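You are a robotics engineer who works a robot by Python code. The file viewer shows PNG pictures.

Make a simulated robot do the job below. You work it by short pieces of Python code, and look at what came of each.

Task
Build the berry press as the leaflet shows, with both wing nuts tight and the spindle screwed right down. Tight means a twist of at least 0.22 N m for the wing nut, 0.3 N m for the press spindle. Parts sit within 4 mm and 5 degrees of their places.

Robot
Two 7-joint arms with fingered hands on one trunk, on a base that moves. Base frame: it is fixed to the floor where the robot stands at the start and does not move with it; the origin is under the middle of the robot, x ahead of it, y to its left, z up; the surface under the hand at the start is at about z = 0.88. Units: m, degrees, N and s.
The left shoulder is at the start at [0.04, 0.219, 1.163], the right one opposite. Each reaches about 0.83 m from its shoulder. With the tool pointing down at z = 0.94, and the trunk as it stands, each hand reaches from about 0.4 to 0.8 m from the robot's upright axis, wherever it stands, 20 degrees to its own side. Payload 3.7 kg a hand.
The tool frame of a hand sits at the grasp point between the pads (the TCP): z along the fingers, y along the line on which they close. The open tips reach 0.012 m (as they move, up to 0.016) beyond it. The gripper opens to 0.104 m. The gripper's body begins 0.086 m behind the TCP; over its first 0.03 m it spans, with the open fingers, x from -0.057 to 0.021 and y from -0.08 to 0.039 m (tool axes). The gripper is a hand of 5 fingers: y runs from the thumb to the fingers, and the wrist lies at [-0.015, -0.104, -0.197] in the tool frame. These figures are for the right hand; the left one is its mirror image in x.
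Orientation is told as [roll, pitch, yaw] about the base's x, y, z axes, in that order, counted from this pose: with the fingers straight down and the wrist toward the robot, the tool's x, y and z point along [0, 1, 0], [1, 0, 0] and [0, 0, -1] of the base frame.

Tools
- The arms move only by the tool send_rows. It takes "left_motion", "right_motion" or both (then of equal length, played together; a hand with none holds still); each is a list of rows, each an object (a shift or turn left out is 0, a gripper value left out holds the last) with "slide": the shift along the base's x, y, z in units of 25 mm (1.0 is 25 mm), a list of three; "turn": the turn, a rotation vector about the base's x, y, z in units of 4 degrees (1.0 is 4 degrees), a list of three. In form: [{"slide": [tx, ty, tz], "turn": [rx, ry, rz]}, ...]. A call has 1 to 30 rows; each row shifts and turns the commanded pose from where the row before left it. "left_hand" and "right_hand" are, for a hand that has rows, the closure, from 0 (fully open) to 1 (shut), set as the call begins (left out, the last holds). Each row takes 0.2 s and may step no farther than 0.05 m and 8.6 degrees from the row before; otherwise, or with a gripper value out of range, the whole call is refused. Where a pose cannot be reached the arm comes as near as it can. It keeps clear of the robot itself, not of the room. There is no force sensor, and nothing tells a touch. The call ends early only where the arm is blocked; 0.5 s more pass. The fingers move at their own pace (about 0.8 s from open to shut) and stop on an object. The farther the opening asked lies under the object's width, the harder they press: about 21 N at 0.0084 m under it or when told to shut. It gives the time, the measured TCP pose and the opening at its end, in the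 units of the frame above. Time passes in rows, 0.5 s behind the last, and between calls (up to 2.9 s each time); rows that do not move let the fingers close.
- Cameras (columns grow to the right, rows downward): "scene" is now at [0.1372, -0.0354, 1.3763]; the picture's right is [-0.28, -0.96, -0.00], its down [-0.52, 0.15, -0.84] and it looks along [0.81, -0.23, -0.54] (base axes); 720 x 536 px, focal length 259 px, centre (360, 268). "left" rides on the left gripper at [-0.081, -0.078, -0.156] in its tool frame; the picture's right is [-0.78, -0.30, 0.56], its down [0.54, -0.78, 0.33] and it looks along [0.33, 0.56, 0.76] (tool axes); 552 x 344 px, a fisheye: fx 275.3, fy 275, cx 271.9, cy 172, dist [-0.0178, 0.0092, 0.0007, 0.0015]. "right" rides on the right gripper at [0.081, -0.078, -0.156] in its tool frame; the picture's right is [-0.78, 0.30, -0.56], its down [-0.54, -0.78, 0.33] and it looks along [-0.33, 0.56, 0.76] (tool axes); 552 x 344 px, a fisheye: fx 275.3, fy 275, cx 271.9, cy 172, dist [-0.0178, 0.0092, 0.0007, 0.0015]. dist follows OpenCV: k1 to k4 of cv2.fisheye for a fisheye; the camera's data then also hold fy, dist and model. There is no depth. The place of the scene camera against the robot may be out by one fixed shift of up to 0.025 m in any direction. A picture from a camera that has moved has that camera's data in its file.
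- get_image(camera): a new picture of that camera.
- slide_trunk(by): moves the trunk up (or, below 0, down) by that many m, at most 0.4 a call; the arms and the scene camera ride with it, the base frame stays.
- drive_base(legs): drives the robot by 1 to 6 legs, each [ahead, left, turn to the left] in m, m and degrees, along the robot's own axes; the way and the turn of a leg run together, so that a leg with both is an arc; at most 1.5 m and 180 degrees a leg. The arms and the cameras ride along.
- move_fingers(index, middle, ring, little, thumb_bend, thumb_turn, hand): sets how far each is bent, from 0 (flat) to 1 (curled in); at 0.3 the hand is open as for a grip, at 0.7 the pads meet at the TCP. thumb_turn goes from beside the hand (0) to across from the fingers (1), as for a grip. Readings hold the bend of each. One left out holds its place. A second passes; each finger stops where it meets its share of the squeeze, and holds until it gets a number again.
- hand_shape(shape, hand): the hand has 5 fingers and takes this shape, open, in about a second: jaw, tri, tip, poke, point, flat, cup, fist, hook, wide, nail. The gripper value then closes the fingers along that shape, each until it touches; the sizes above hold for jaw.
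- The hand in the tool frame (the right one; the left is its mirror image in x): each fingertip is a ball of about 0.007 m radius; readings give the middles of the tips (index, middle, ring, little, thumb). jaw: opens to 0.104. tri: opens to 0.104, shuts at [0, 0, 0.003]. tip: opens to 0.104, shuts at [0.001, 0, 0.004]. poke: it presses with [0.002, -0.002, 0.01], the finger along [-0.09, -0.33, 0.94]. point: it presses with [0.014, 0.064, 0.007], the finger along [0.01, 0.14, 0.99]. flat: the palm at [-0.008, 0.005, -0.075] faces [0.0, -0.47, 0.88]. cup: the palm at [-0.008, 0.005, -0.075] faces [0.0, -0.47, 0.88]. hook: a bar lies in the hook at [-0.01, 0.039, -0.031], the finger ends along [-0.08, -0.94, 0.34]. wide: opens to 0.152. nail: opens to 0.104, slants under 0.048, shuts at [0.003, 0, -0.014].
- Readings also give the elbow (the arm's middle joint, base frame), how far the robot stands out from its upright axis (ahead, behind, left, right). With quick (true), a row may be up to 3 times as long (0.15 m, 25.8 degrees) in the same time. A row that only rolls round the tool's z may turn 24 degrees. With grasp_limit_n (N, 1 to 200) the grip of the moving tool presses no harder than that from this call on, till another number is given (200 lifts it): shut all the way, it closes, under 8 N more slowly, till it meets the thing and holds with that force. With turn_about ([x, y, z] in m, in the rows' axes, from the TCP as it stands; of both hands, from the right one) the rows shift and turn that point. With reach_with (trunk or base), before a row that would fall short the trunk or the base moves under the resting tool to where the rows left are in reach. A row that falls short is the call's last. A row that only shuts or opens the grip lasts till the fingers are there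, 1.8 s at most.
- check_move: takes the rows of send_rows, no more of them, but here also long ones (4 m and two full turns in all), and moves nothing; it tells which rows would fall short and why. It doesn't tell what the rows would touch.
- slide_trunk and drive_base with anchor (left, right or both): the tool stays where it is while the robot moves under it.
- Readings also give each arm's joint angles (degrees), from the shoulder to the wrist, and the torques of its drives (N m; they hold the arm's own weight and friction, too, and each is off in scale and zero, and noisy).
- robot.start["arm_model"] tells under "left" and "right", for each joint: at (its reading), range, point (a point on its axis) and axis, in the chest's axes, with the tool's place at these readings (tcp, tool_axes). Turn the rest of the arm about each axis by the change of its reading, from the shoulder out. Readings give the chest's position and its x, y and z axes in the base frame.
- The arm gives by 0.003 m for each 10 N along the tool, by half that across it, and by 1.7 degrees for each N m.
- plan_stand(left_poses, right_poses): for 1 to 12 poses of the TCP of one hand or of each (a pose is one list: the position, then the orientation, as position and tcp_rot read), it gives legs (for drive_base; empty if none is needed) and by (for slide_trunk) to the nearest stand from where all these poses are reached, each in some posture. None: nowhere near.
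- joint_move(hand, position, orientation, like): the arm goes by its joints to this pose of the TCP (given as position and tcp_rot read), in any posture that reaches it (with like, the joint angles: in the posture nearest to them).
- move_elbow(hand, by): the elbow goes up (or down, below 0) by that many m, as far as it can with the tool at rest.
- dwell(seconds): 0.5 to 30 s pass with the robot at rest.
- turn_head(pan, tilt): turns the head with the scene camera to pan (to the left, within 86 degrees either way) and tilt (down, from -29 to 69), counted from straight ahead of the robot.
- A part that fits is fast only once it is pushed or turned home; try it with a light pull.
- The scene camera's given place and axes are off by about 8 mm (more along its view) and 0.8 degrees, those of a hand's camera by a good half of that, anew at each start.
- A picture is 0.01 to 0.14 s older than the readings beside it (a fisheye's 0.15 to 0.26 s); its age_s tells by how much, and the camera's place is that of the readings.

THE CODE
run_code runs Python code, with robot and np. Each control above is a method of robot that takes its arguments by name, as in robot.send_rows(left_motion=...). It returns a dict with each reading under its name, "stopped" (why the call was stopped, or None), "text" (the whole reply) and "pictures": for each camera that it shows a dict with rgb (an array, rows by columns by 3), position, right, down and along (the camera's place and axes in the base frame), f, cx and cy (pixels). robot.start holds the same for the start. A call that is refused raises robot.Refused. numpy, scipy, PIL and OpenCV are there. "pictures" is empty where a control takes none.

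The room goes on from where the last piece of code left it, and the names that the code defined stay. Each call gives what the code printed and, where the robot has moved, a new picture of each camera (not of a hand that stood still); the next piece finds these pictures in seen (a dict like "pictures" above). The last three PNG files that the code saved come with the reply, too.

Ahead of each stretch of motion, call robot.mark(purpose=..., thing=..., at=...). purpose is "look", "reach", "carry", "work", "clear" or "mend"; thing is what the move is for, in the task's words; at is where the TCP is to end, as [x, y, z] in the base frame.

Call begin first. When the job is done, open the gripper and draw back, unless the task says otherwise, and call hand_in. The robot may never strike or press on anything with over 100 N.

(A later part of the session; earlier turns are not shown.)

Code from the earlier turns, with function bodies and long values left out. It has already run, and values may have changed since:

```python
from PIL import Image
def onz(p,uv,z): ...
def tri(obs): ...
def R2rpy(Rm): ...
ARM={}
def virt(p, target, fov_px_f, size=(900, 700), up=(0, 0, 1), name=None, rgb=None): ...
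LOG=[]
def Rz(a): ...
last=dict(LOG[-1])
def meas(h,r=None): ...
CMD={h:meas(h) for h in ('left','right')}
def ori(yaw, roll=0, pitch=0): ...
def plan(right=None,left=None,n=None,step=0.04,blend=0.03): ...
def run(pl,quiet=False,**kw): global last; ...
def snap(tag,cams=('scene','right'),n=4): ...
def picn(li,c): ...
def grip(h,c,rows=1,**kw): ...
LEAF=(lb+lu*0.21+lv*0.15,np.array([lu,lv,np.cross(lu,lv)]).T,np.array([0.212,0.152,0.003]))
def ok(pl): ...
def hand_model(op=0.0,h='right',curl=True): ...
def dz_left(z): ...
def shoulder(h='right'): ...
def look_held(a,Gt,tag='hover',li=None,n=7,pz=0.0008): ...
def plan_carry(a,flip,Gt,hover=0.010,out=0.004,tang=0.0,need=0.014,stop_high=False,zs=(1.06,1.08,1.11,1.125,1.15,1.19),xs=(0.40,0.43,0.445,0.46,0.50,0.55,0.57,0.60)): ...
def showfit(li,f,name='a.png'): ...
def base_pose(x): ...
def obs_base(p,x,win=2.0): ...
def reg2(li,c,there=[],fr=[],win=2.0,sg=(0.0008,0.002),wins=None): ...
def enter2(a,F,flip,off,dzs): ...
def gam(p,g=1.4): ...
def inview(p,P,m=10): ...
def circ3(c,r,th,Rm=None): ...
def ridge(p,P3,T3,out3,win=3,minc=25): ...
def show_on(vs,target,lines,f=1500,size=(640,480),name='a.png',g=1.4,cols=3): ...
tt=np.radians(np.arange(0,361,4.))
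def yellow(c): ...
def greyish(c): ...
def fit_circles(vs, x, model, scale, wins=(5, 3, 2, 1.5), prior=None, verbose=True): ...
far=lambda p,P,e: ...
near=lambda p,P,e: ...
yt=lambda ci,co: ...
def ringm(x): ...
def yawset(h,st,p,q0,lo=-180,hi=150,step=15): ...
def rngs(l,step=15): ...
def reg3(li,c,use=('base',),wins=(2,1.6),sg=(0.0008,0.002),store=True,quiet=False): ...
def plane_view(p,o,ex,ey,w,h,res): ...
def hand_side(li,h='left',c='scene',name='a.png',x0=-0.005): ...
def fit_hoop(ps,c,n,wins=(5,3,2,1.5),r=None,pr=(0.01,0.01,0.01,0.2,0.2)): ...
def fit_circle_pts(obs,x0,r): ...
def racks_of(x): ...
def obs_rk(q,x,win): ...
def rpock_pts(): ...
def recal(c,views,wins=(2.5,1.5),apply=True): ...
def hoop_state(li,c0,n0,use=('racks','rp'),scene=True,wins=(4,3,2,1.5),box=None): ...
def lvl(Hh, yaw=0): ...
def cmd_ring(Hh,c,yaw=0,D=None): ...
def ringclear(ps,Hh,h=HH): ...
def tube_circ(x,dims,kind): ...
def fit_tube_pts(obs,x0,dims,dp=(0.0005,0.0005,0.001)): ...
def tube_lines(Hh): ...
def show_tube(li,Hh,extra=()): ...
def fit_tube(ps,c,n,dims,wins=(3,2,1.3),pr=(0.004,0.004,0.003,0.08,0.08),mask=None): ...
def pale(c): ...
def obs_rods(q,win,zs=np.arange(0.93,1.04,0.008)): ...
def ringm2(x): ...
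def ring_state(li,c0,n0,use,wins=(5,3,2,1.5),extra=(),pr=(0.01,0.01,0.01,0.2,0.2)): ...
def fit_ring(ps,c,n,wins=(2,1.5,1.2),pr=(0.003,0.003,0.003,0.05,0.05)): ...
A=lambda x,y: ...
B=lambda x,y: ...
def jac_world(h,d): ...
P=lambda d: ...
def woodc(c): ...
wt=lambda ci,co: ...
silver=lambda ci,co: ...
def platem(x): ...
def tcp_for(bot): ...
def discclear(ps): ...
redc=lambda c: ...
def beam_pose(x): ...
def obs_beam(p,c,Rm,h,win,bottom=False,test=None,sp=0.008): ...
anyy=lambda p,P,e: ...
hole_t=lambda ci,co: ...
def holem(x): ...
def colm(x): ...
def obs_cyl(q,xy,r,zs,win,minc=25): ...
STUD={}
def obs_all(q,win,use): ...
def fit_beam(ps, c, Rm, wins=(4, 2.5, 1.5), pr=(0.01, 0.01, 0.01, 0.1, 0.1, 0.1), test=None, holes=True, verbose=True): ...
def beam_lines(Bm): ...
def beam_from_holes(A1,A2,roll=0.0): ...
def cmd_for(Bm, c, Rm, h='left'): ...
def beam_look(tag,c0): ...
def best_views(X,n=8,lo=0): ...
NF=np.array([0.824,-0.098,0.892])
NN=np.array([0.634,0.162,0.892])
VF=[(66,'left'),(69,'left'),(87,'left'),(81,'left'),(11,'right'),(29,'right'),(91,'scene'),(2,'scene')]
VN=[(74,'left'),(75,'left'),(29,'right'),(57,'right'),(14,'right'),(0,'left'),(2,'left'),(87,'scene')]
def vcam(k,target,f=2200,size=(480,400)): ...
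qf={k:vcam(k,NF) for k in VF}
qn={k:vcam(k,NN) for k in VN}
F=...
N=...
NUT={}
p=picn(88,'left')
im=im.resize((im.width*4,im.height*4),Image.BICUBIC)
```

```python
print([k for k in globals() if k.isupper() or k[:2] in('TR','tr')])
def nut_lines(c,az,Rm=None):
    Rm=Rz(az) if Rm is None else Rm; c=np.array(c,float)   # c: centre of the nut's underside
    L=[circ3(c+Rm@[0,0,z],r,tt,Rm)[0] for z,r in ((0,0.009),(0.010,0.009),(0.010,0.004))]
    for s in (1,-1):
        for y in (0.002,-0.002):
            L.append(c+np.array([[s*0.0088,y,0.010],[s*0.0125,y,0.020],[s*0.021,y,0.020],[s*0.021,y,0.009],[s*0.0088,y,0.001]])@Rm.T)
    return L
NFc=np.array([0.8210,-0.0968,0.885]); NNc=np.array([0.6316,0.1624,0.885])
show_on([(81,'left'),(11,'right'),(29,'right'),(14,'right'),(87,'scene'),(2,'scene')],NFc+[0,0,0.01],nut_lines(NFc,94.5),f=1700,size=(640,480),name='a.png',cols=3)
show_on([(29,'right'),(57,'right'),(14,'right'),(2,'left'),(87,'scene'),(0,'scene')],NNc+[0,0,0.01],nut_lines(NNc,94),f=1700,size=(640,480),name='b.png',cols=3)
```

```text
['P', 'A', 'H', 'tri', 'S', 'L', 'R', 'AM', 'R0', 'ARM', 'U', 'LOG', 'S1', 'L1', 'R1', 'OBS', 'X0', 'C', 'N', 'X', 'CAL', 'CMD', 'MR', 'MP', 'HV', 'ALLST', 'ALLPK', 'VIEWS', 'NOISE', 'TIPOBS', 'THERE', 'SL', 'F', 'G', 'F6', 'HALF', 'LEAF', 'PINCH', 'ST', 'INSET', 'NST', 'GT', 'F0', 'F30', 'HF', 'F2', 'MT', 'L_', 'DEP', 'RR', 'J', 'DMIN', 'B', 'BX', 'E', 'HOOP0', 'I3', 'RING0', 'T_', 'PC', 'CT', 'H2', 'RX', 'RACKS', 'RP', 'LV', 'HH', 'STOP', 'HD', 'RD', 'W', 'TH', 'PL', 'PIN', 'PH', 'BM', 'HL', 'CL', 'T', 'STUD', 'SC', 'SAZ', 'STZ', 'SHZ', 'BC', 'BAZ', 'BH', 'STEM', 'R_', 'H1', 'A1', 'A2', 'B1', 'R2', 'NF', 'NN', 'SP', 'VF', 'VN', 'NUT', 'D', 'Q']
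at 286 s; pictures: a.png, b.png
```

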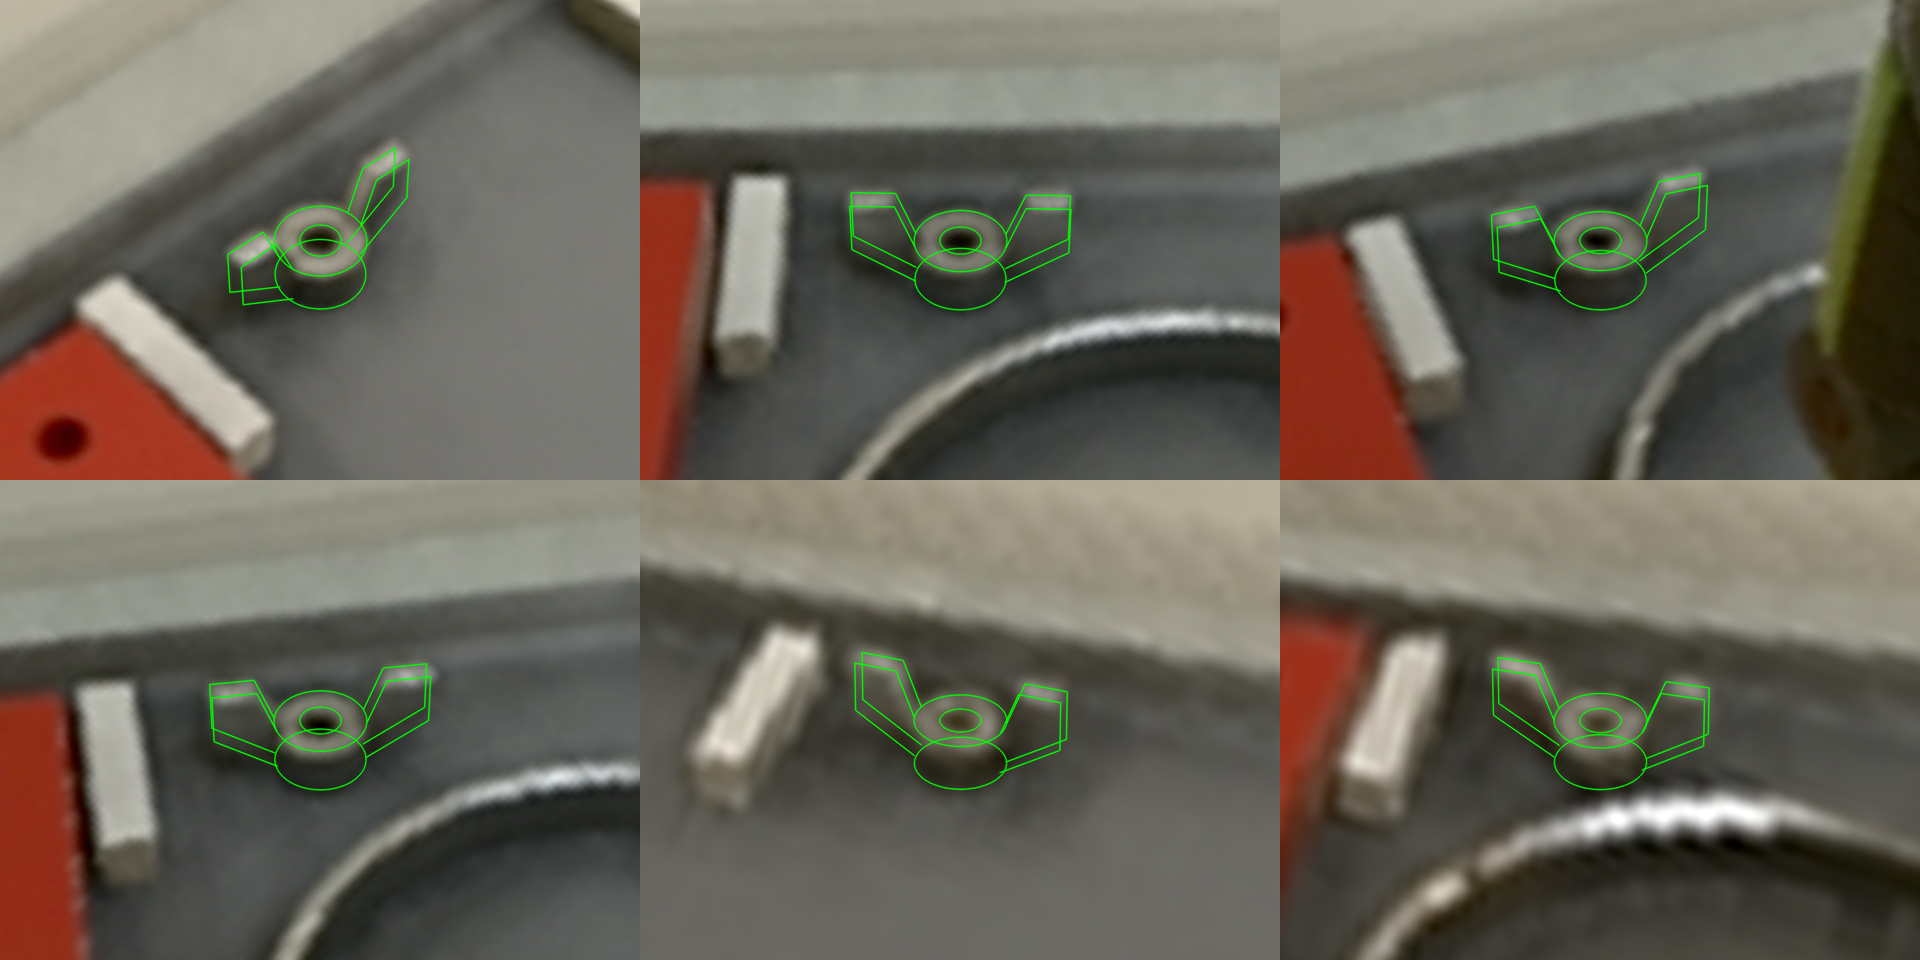

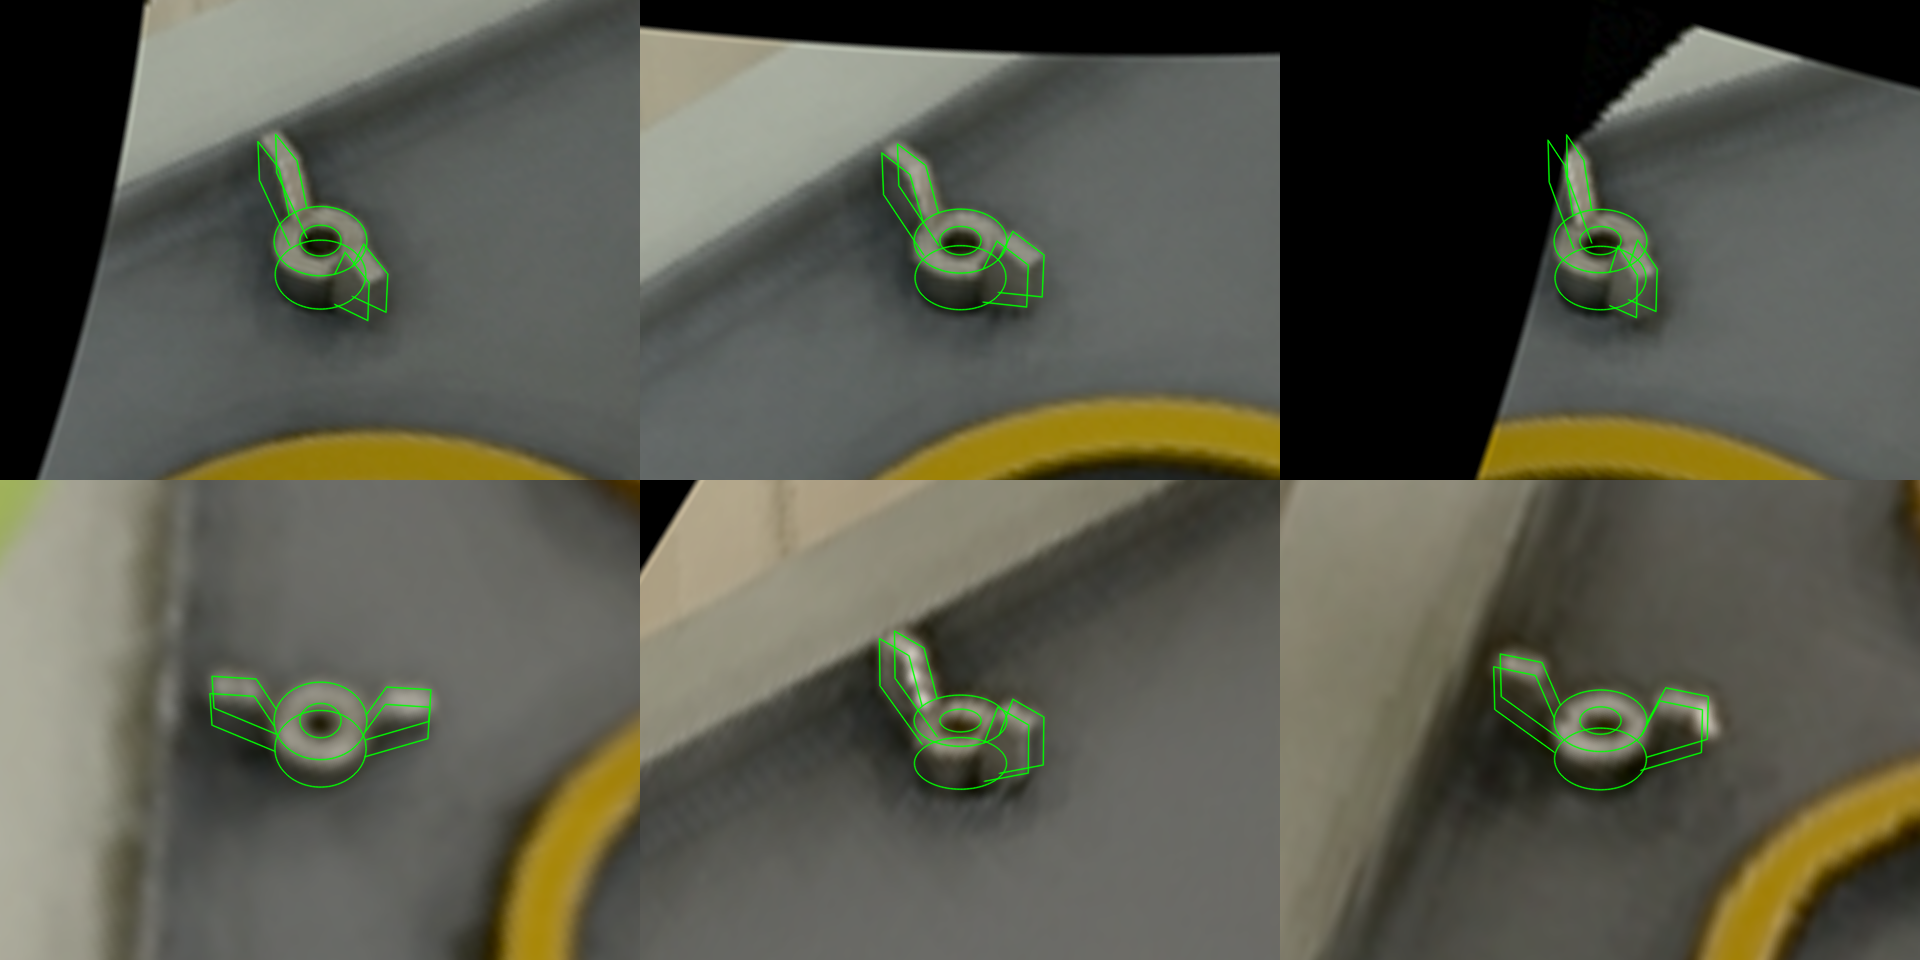

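```python
T0=NFc+[0,0,0.01]
q11=vcam((11,'right'),T0,1700,(640,480)); q81=vcam((81,'left'),T0,1700,(640,480)); q87=vcam((87,'scene'),T0,1700,(640,480)); q29=vcam((29,'right'),T0,1700,(640,480))
u=Rz(4.5)[:,0]
for z in (0.885,0.89,0.895,0.9,0.905):
    print(z,'outer top',[round(float((onz(q,np.array(uv,float),z)-NFc)@u),4) for q,uv in ((q11,(320,129)),(q81,(200,145)),(q87,(320,150)),(q29,(320,132)))],'inner foot',[round(float((onz(q,np.array(uv,float),z)-NFc)@u),4) for q,uv in ((q11,(320,172)),(q11,(320,190)),(q81,(230,178)),(q81,(240,192)))])
ims=[vcam(k,T0+[0.02,0,0],2600,(640,480))['rgb'] for k in ((11,'right'),(81,'left'),(87,'scene'))]
Image.fromarray((255*(np.hstack(ims)/255.)**0.6).astype(np.uint8)).save('a.png')
print(reg3(91,'scene',('base',),store=False))
```

```text
0.885 outer top [0.0479, 0.0435, 0.0454, 0.0467] inner foot [0.0332, 0.0272, 0.0318, 0.0274]
0.89 outer top [0.0415, 0.0395, 0.038, 0.0402] inner foot [0.027, 0.0212, 0.0281, 0.0237]
0.895 outer top [0.0351, 0.0354, 0.0306, 0.0337] inner foot [0.0209, 0.0152, 0.0243, 0.02]
0.9 outer top [0.0286, 0.0314, 0.0232, 0.0272] inner foot [0.0148, 0.0092, 0.0205, 0.0163]
0.905 outer top [0.0222, 0.0274, 0.0158, 0.0207] inner foot [0.0086, 0.0031, 0.0167, 0.0126]
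91 scene reg [('base', 133)] [ 0.  -0.2  0. ] [ 0.04 -0.   -0.02] med 0.07
[ 0.     -0.0002  0.      0.0007 -0.0001 -0.0003]
at 286 s; pictures: a.png
```

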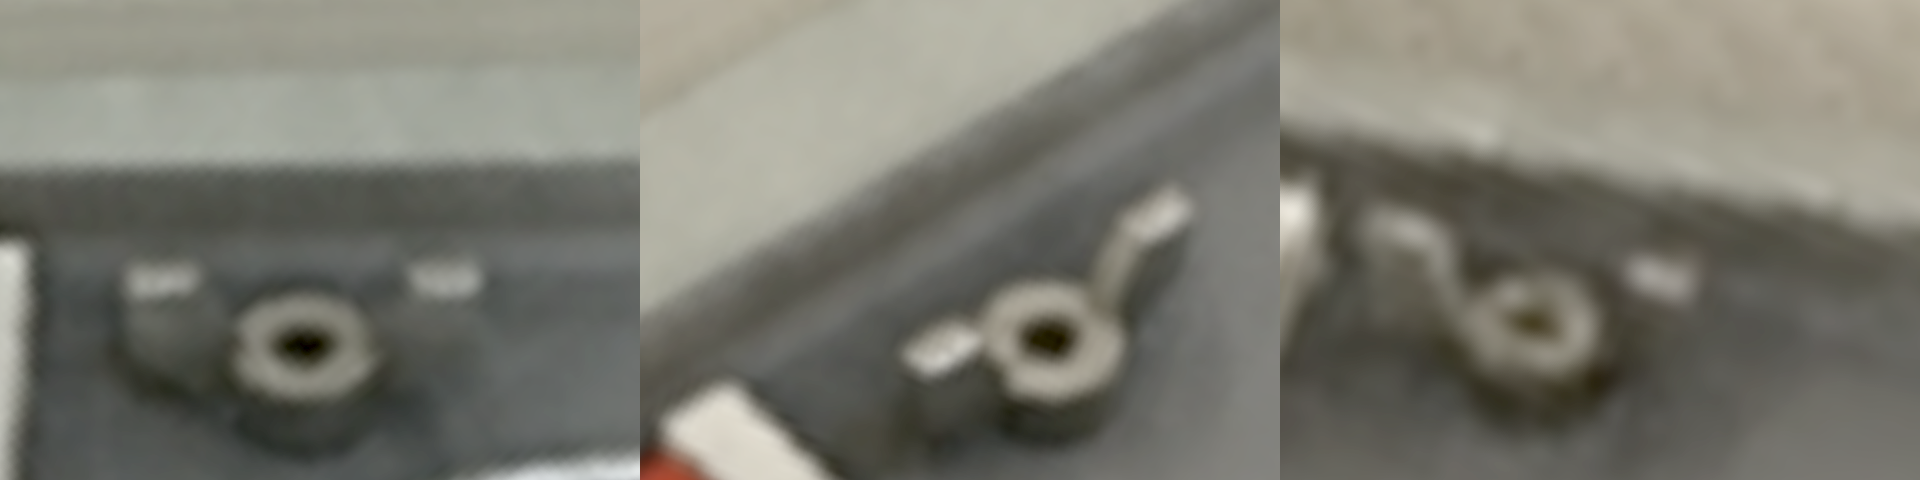

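```python
for z in (0.882,0.89,0.9):
    print(z,[round(float((onz(q,np.array(uv,float),z)-NFc)@u),4) for q,uv in ((q11,(320,68)),(q81,(150,95)),(q29,(320,66)))])
for op in (0.018,0.026,0.032):
    Sx=hand_model(op,'left',True); print(op,Sx.shape,'max y+r',(Sx[:,1]+Sx[:,3]).max(), 'at z',Sx[np.argmax(Sx[:,1]+Sx[:,3])])
    m=Sx[:,2]>-0.02; print(np.round(Sx[m],4))
print(ARM['left']['rng'])
```

```text
0.882 [0.0745, 0.0651, 0.0749]
0.89 [0.0635, 0.0581, 0.0637]
0.9 [0.0497, 0.0494, 0.0498]
0.018 (108, 4) max y+r 0.041 at z [-0.0085  0.029  -0.072   0.012 ]
[[-0.0085  0.0243  0.0038  0.007 ]
 [-0.0085  0.0252  0.0014  0.0072]
 [-0.0085  0.0261 -0.0011  0.0075]
 [-0.0085  0.0271 -0.0036  0.0078]
 [-0.0085  0.028  -0.006   0.008 ]
 [-0.0085  0.028  -0.006   0.008 ]
 [-0.0085  0.0282 -0.012   0.0082]
 [-0.0085  0.0285 -0.018   0.0085]
 [ 0.008   0.0243  0.0038  0.007 ]
 [ 0.008   0.0252  0.0014  0.0072]
 [ 0.008   0.0261 -0.0011  0.0075]
 [ 0.008   0.0271 -0.0036  0.0078]
 [ 0.008   0.028  -0.006   0.008 ]
 [ 0.008   0.028  -0.006   0.008 ]
 [ 0.008   0.0282 -0.012   0.0082]
 [ 0.008   0.0285 -0.018   0.0085]
 [-0.     -0.031   0.002   0.0075]
 [-0.     -0.0322 -0.002   0.0079]
 [-0.     -0.0333 -0.006   0.0082]
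 [-0.     -0.0344 -0.01    0.0086]
 [-0.     -0.0356 -0.014   0.009 ]
 [-0.     -0.0356 -0.014   0.009 ]]
0.026 (108, 4) max y+r 0.0428 at z [-0.0085  0.0348 -0.006   0.008 ]
[[-0.0085  0.0323  0.0038  0.007 ]
 [-0.0085  0.0329  0.0014  0.0072]
 [-0.0085  0.0335 -0.0011  0.0075]
 [-0.0085  0.0342 -0.0036  0.0078]
 [-0.0085  0.0348 -0.006   0.008 ]
 [-0.0085  0.0348 -0.006   0.008 ]
 [-0.0085  0.0344 -0.012   0.0082]
 [-0.0085  0.0339 -0.018   0.0085]
 [ 0.008   0.0323  0.0038  0.007 ]
 [ 0.008   0.0329  0.0014  0.0072]
 [ 0.008   0.0335 -0.0011  0.0075]
 [ 0.008   0.0342 -0.0036  0.0078]
 [ 0.008   0.0348 -0.006   0.008 ]
 [ 0.008   0.0348 -0.006   0.008 ]
 [ 0.008   0.0344 -0.012   0.0082]
 [ 0.008   0.0339 -0.018   0.0085]
 [-0.     -0.039   0.002   0.0075]
 [-0.     -0.0398 -0.002   0.0079]
 [-0.     -0.0405 -0.006   0.0082]
 [-0.     -0.0412 -0.01    0.0086]
 [-0.     -0.042  -0.014   0.009 ]
 [-0.     -0.042  -0.014   0.009 ]]
0.032 (108, 4) max y+r 0.047900000000000005 at z [-0.0085  0.0399 -0.006   0.008 ]
[[-0.0085  0.0383  0.0038  0.007 ]
 [-0.0085  0.0387  0.0014  0.0072]
 [-0.0085  0.0391 -0.0011  0.0075]
 [-0.0085  0.0395 -0.0036  0.0078]
 [-0.0085  0.0399 -0.006   0.008 ]
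 [-0.0085  0.0399 -0.006   0.008 ]
 [-0.0085  0.0389 -0.012   0.0082]
 [-0.0085  0.038  -0.018   0.0085]
 [ 0.008   0.0383  0.0038  0.007 ]
 [ 0.008   0.0387  0.0014  0.0072]
 [ 0.008   0.0391 -0.0011  0.0075]
 [ 0.008   0.0395 -0.0036  0.0078]
 [ 0.008   0.0399 -0.006   0.008 ]
 [ 0.008   0.0399 -0.006   0.008 ]
 [ 0.008   0.0389 -0.012   0.0082]
 [ 0.008   0.038  -0.018   0.0085]
 [-0.     -0.045   0.002   0.0075]
 [-0.     -0.0454 -0.002   0.0079]
 [-0.     -0.0459 -0.006   0.0082]
 [-0.     -0.0464 -0.01    0.0086]
 [-0.     -0.0468 -0.014   0.009 ]
 [-0.     -0.0468 -0.014   0.009 ]]
[[ -66.  170.]
 [ -23.  147.]
 [-147.  147.]
 [   2.  144.]
 [-164.  164.]
 [-115.  115.]
 [-172.  172.]]
at 286 s; pictures: none, as the robot has not moved
```

```python
h='left'
p,Rc=CMD[h]
Rn=ori(4.0)
pn=np.array([NNc[0],NNc[1],0])-Rn@np.array([-0.0003,0.0004,0])+np.array([0.0003,-0.0008,0])
wps=[(p+[0,0,0.055],Rc),(np.array([0.56,-0.30,1.115]),ori(6)),(np.array([0.625,0.11,1.0]),Rn),(pn+[0,0,0.965],Rn),(pn+[0,0,0.94],Rn)]
pl=plan(left=wps,step=0.045,blend=0.03)
L=[CMD[h]]*2+pl[h]
print(len(L))
for p_,R_ in L: print(np.round(p_,4),np.round(R2rpy(R_),1))
print(ok({h:L}))
```

```text
24
[ 0.5296 -0.5851  1.0566] [ 1.6 -0.5  7.4]
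[ 0.5296 -0.5851  1.0566] [ 1.6 -0.5  7.4]
[ 0.5296 -0.5851  1.0704] [ 1.6 -0.5  7.4]
[ 0.53   -0.5819  1.0985] [ 1.6 -0.5  7.4]
[ 0.5332 -0.5519  1.112 ] [ 1.4 -0.4  7.3]
[ 0.5378 -0.5088  1.1125] [ 1.2 -0.4  7. ]
[ 0.5423 -0.4657  1.113 ] [ 0.9 -0.3  6.8]
[ 0.5469 -0.4227  1.1135] [ 0.7 -0.2  6.6]
[ 0.5515 -0.3796  1.114 ] [ 0.5 -0.1  6.4]
[ 0.5561 -0.3365  1.1146] [ 0.2 -0.1  6.2]
[ 0.5612 -0.2939  1.112 ] [ 0. -0.  6.]
[ 0.5675 -0.2525  1.1017] [0.  0.  5.8]
[ 0.5741 -0.2113  1.0901] [0.  0.  5.6]
[ 0.5806 -0.17    1.0785] [0.  0.  5.4]
[ 0.5871 -0.1288  1.067 ] [0.  0.  5.2]
[ 0.5937 -0.0876  1.0554] [0. 0. 5.]
[ 0.6002 -0.0464  1.0439] [0.  0.  4.8]
[ 0.6067 -0.0051  1.0323] [0.  0.  4.6]
[0.6133 0.0361 1.0207] [0.  0.  4.4]
[0.6198 0.0773 1.0092] [0.  0.  4.2]
[0.6258 0.117  0.994 ] [0. 0. 4.]
[0.63   0.1498 0.9706] [0. 0. 4.]
[0.6313 0.1603 0.95  ] [0. 0. 4.]
[0.6315 0.1619 0.94  ] [0. 0. 4.]
True
at 286 s; pictures: scene
```

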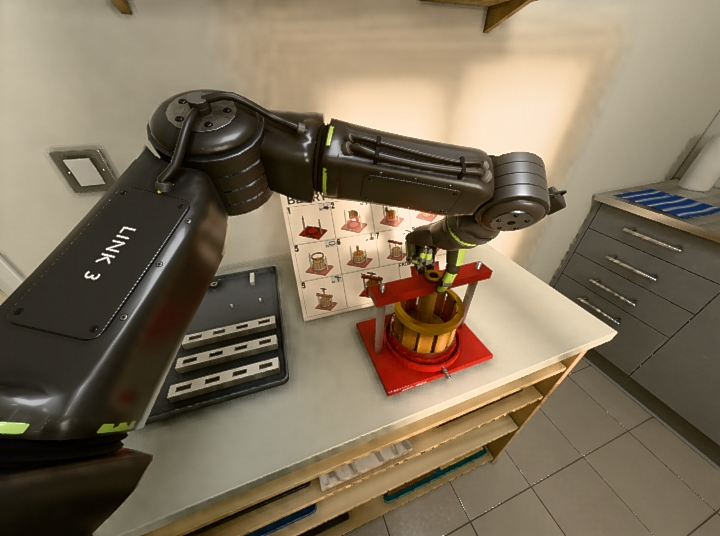

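```python
h='left'
p,Rc=CMD[h]
robot.mark(purpose='clear',thing='red beam',at=(p+[0,0.004,0.052]).tolist())
run({h:[(p+[0,0,0.002],Rc),(p+[0,0,0.003],Rc),(p+[0,0,0.016],Rc),(p+[0,0.001,0.036],Rc),(p+[0,0.006,0.052],Rc)]},left_hand=0.45)
d=snap('beam released',('scene','left'))
robot.mark(purpose='reach',thing='wing nut',at=(pn+[0,0,0.8965]).tolist())
wps=[(np.array([0.56,-0.30,1.115]),ori(6)),(np.array([0.625,0.11,1.0]),Rn),(pn+[0,0,0.965],Rn),(pn+[0,0,0.94],Rn)]
pl=plan(left=wps,step=0.045,blend=0.03)
run(pl,left_hand=0.71)
print([last[h+'_fingertips'][i] for i in (0,1,4)])
d=snap('over near nut',('scene','left')); li=len(LOG)-1
for c,u_,w in (('left',('racks','rp'),(4,3,2,1.5)),('scene',('base',),(2,1.6))):
    try: reg3(li,c,u_,wins=w)
    except Exception as e: print(c,e)
show_on([(li,'left'),(li,'scene')],NNc+[0,0,0.02],nut_lines(NNc,94),f=1700,size=(900,700),name='a.png',cols=2)
```

```text
left t 287.2 at [ 0.5267 -0.5783  1.1083] rot [1.6, -0.5, 7.5] meas-cmd mm [-2.9  0.8 -0.3] deg [-0.  -0.   0.1] open 0.0578 q [ 120   14 -103   88   84 -101  108]
LOG 92 beam released
left t 292.4 at [0.6301 0.1614 0.9424] rot [0.3, -0.1, 4.0] meas-cmd mm [-1.4 -0.5  2.4] deg [ 0.3 -0.1  0. ] open 0.0287 q [ 137  127 -101   86   63  -77   -7]
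[[-0.008, 0.0223, 0.0045], [0.0085, 0.0223, 0.0046], [0.0007, -0.0237, 0.0034]]
LOG 93 over near nut
93 left reg [('racks', 1)] [ 0.1  0.2 -0.1] [-0.01  0.01  0.01] med 0.51
93 scene reg [('base', 131)] [ 0.  -0.2  0.1] [ 0.04  0.   -0.01] med 0.05
at 292 s; pictures: scene, left, a.png
```

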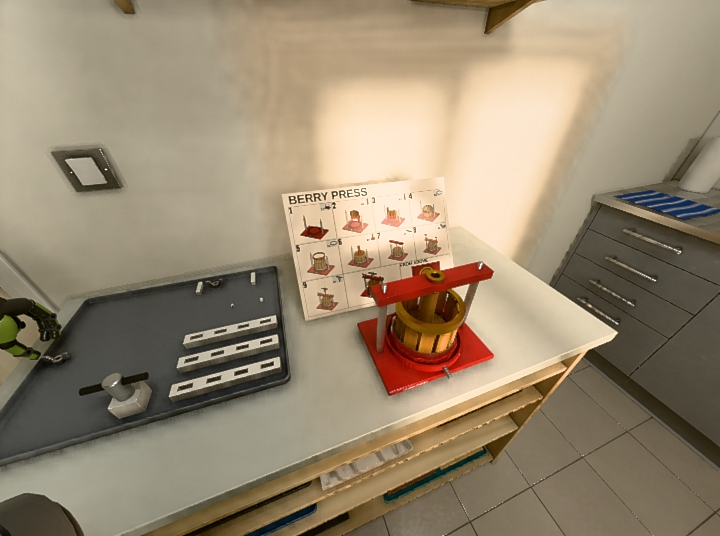

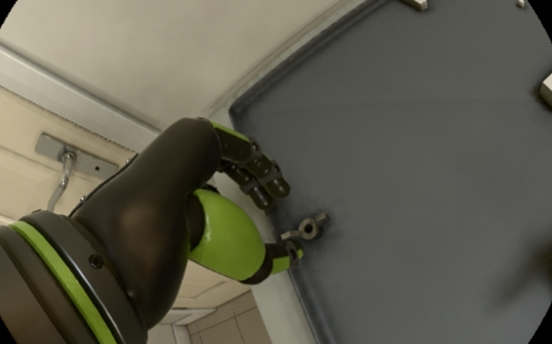

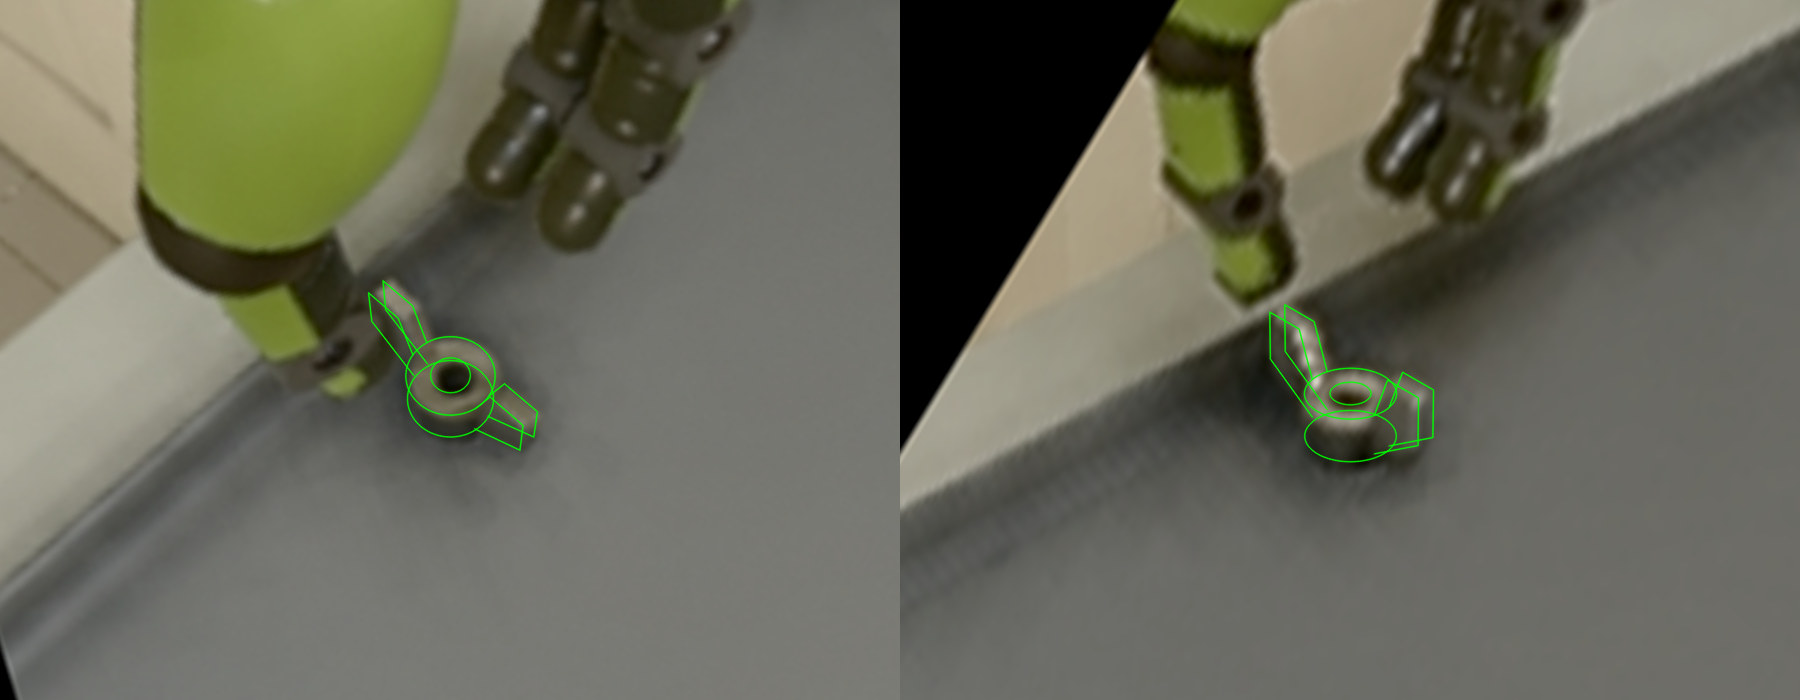

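```python
h='left'
pg=np.array([0.6323,0.1626,0.8962])
L=[(np.array([pg[0],pg[1],z]),Rn) for z in (0.934,0.923,0.912,0.904,0.899,pg[2])]
tq0=np.array(last['left_joint torques'])
run({h:L}); print(np.array(last['left_joint torques'])-tq0,[last[h+'_fingertips'][i] for i in (0,1,4)])
d=snap('around near nut',('scene','left')); li=len(LOG)-1
reg3(li,'scene',('base',))
def tips_lines(h='left',T=None):
    p,Rm=T or meas(h); return [circ3(p+Rm@np.array(last[h+'_fingertips'][i]),0.007,tt)[0] for i in (0,1,4)]
show_on([(li,'left'),(li,'scene')],NNc+[0,0,0.015],nut_lines(NNc,94)+tips_lines(),f=2400,size=(900,700),name='a.png',cols=2)
```

```text
left t 293.9 at [0.6305 0.1623 0.8956] rot [0.2, -0.1, 4.0] meas-cmd mm [-1.8 -0.3 -0.6] deg [ 0.2 -0.1  0. ] open 0.0287 q [ 139  130 -107   84   62  -71   -9]
[ 0.5  -0.57  0.42  0.11  0.02 -0.05 -0.09] [[-0.008, 0.0223, 0.0045], [0.0085, 0.0223, 0.0046], [0.0007, -0.0237, 0.0034]]
LOG 94 around near nut
94 scene reg [('base', 131)] [ 0.  -0.2  0.1] [ 0.04  0.   -0.01] med 0.06
at 294 s; pictures: scene, left, a.png
```

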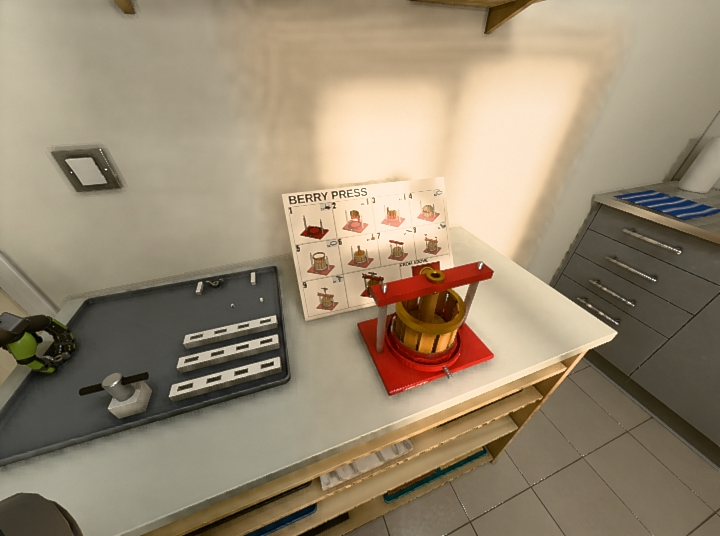

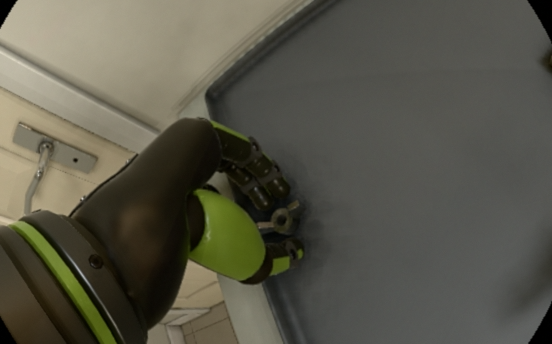

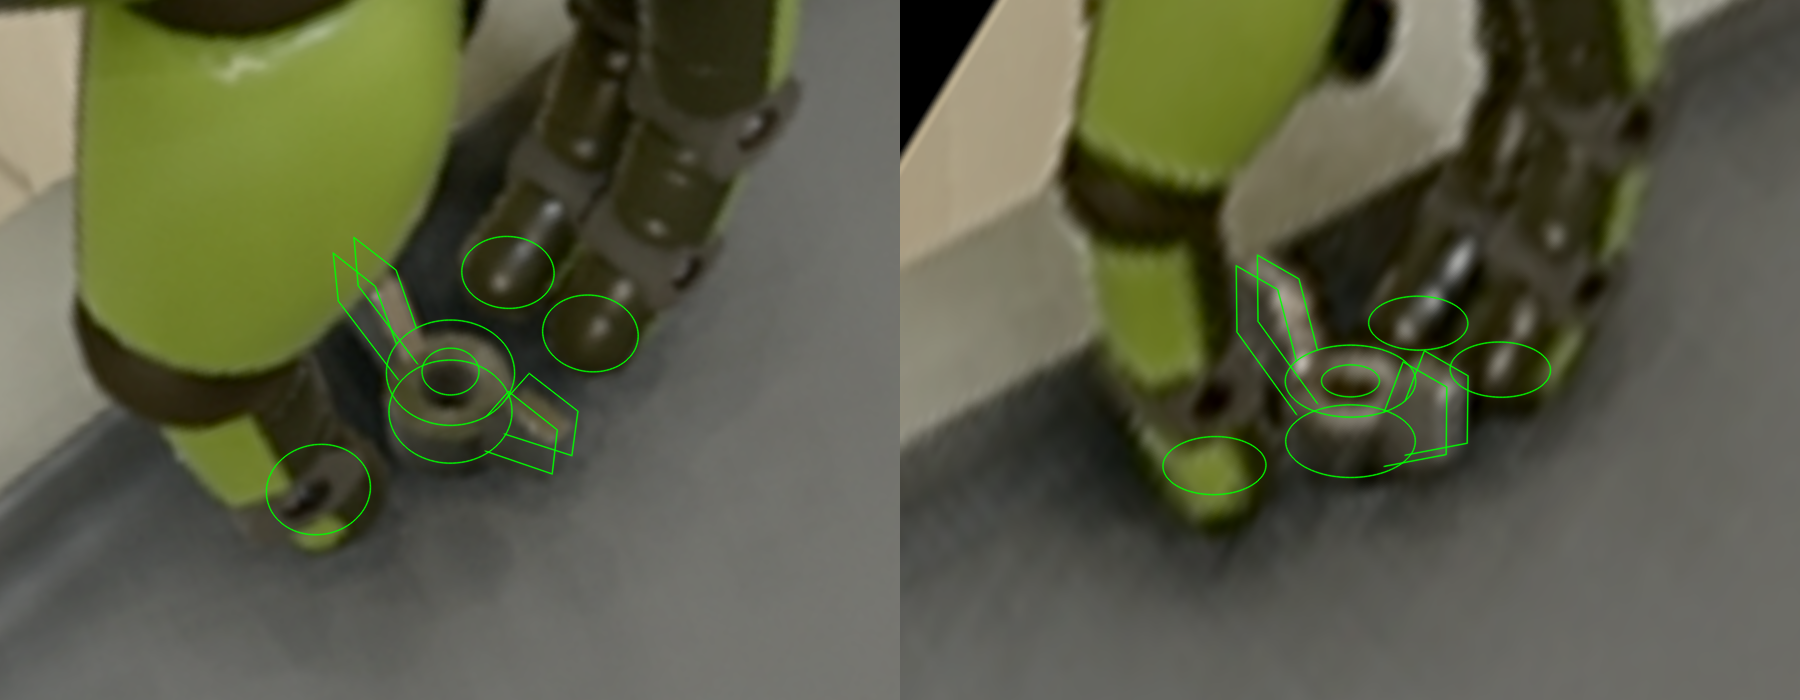

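```python
h='left'
grip(h,1.0,grasp_limit_n=8)
d=snap('near nut gripped',('scene','left')); li=len(LOG)-1
reg3(li,'scene',('base',))
show_on([(li,'left'),(li,'scene')],NNc+[0,0,0.015],nut_lines(NNc,94)+tips_lines(),f=2400,size=(900,700),name='a.png',cols=2)
```

```text
left t 295.2 at [0.6305 0.1623 0.896 ] rot [0.2, -0.1, 4.0] meas-cmd mm [-1.8 -0.3 -0.2] deg [ 0.2 -0.1  0. ] open 0.0124 q [ 139  130 -107   84   62  -71   -9]
tips [[-0.0085, 0.0101, 0.0048], [0.0088, 0.0129, 0.0043], [0.0005, -0.0149, 0.0031]] bend [0.67, 0.66, 0.95, 0.96, 0.64, 1.0]
LOG 95 near nut gripped
95 scene reg [('base', 132)] [-0.  -0.2  0.1] [ 0.04  0.   -0.01] med 0.06
at 295 s; pictures: scene, left, a.png
```

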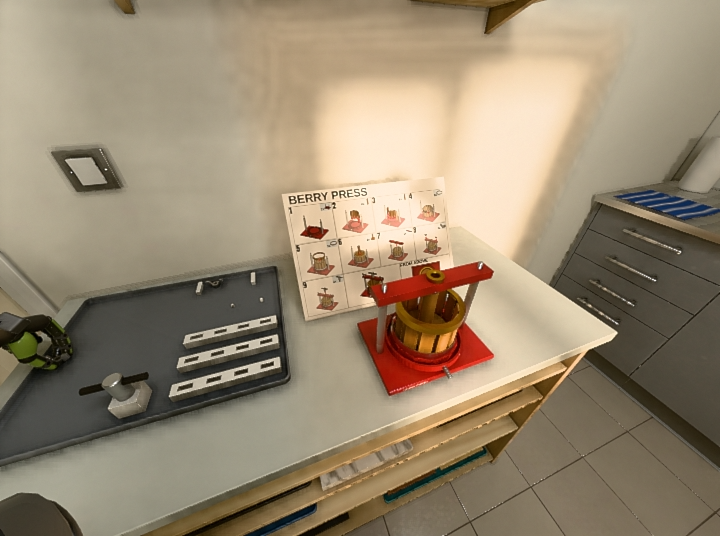

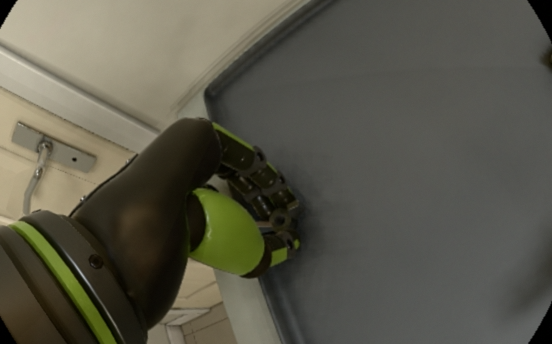

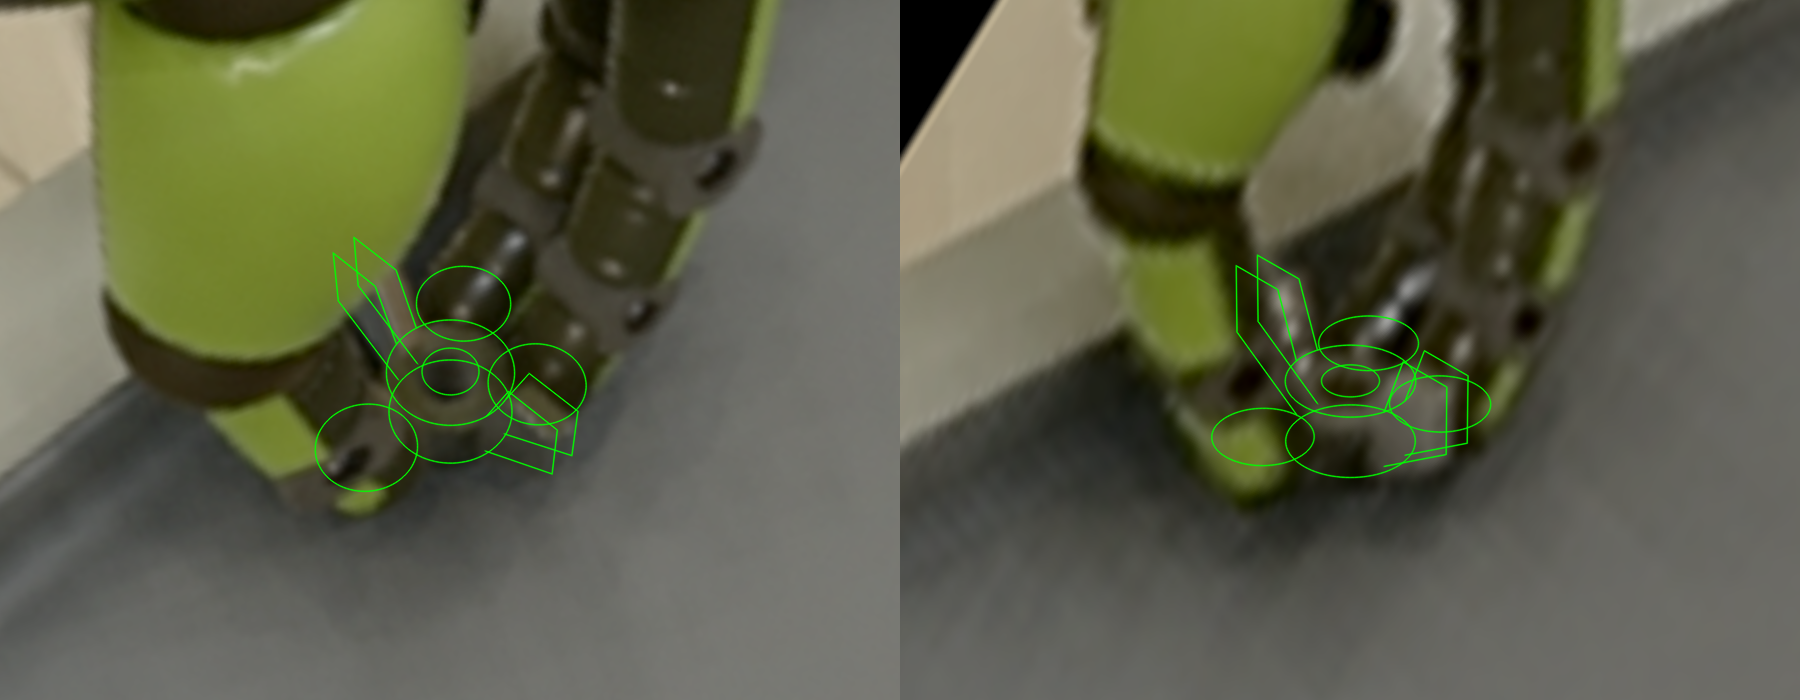

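```python
h='left'
robot.mark(purpose='carry',thing='wing nut',at=[STUD[1][0],STUD[1][1],1.088])
p,Rc=CMD[h]
run({h:[(p+[0,0,z],Rc) for z in (0.005,0.014,0.027,0.04)]}); print([last[h+'_fingertips'][i] for i in (0,1,4)])
d=snap('near nut lifted',('scene','left')); li=len(LOG)-1
reg3(li,'scene',('base',))
c=NNc+meas(h)[0]-[0.6305,0.1623,0.8975]
show_on([(li,'left'),(li,'scene')],c+[0,0,0.015],nut_lines(c,94),f=2400,size=(900,700),name='a.png',cols=2,g=1.8)
show_on([(li,'left'),(li,'scene')],c+[0,0,0.015],[],f=2400,size=(900,700),name='b.png',cols=2,g=1.8)
```

```text
left t 296.5 at [0.632  0.1619 0.9384] rot [0.2, -0.1, 4.0] meas-cmd mm [-0.3 -0.7  2.2] deg [ 0.2 -0.1  0. ] open 0.0128 q [ 136  127 -102   86   64  -76   -7]
[[-0.0085, 0.0112, 0.0027], [0.0091, 0.012, 0.0042], [0.0007, -0.0152, 0.0035]]
LOG 96 near nut lifted
96 scene reg [('base', 132)] [ 0.  -0.2  0.1] [ 0.04  0.   -0.01] med 0.06
at 297 s; pictures: scene, left, a.png, b.png
```

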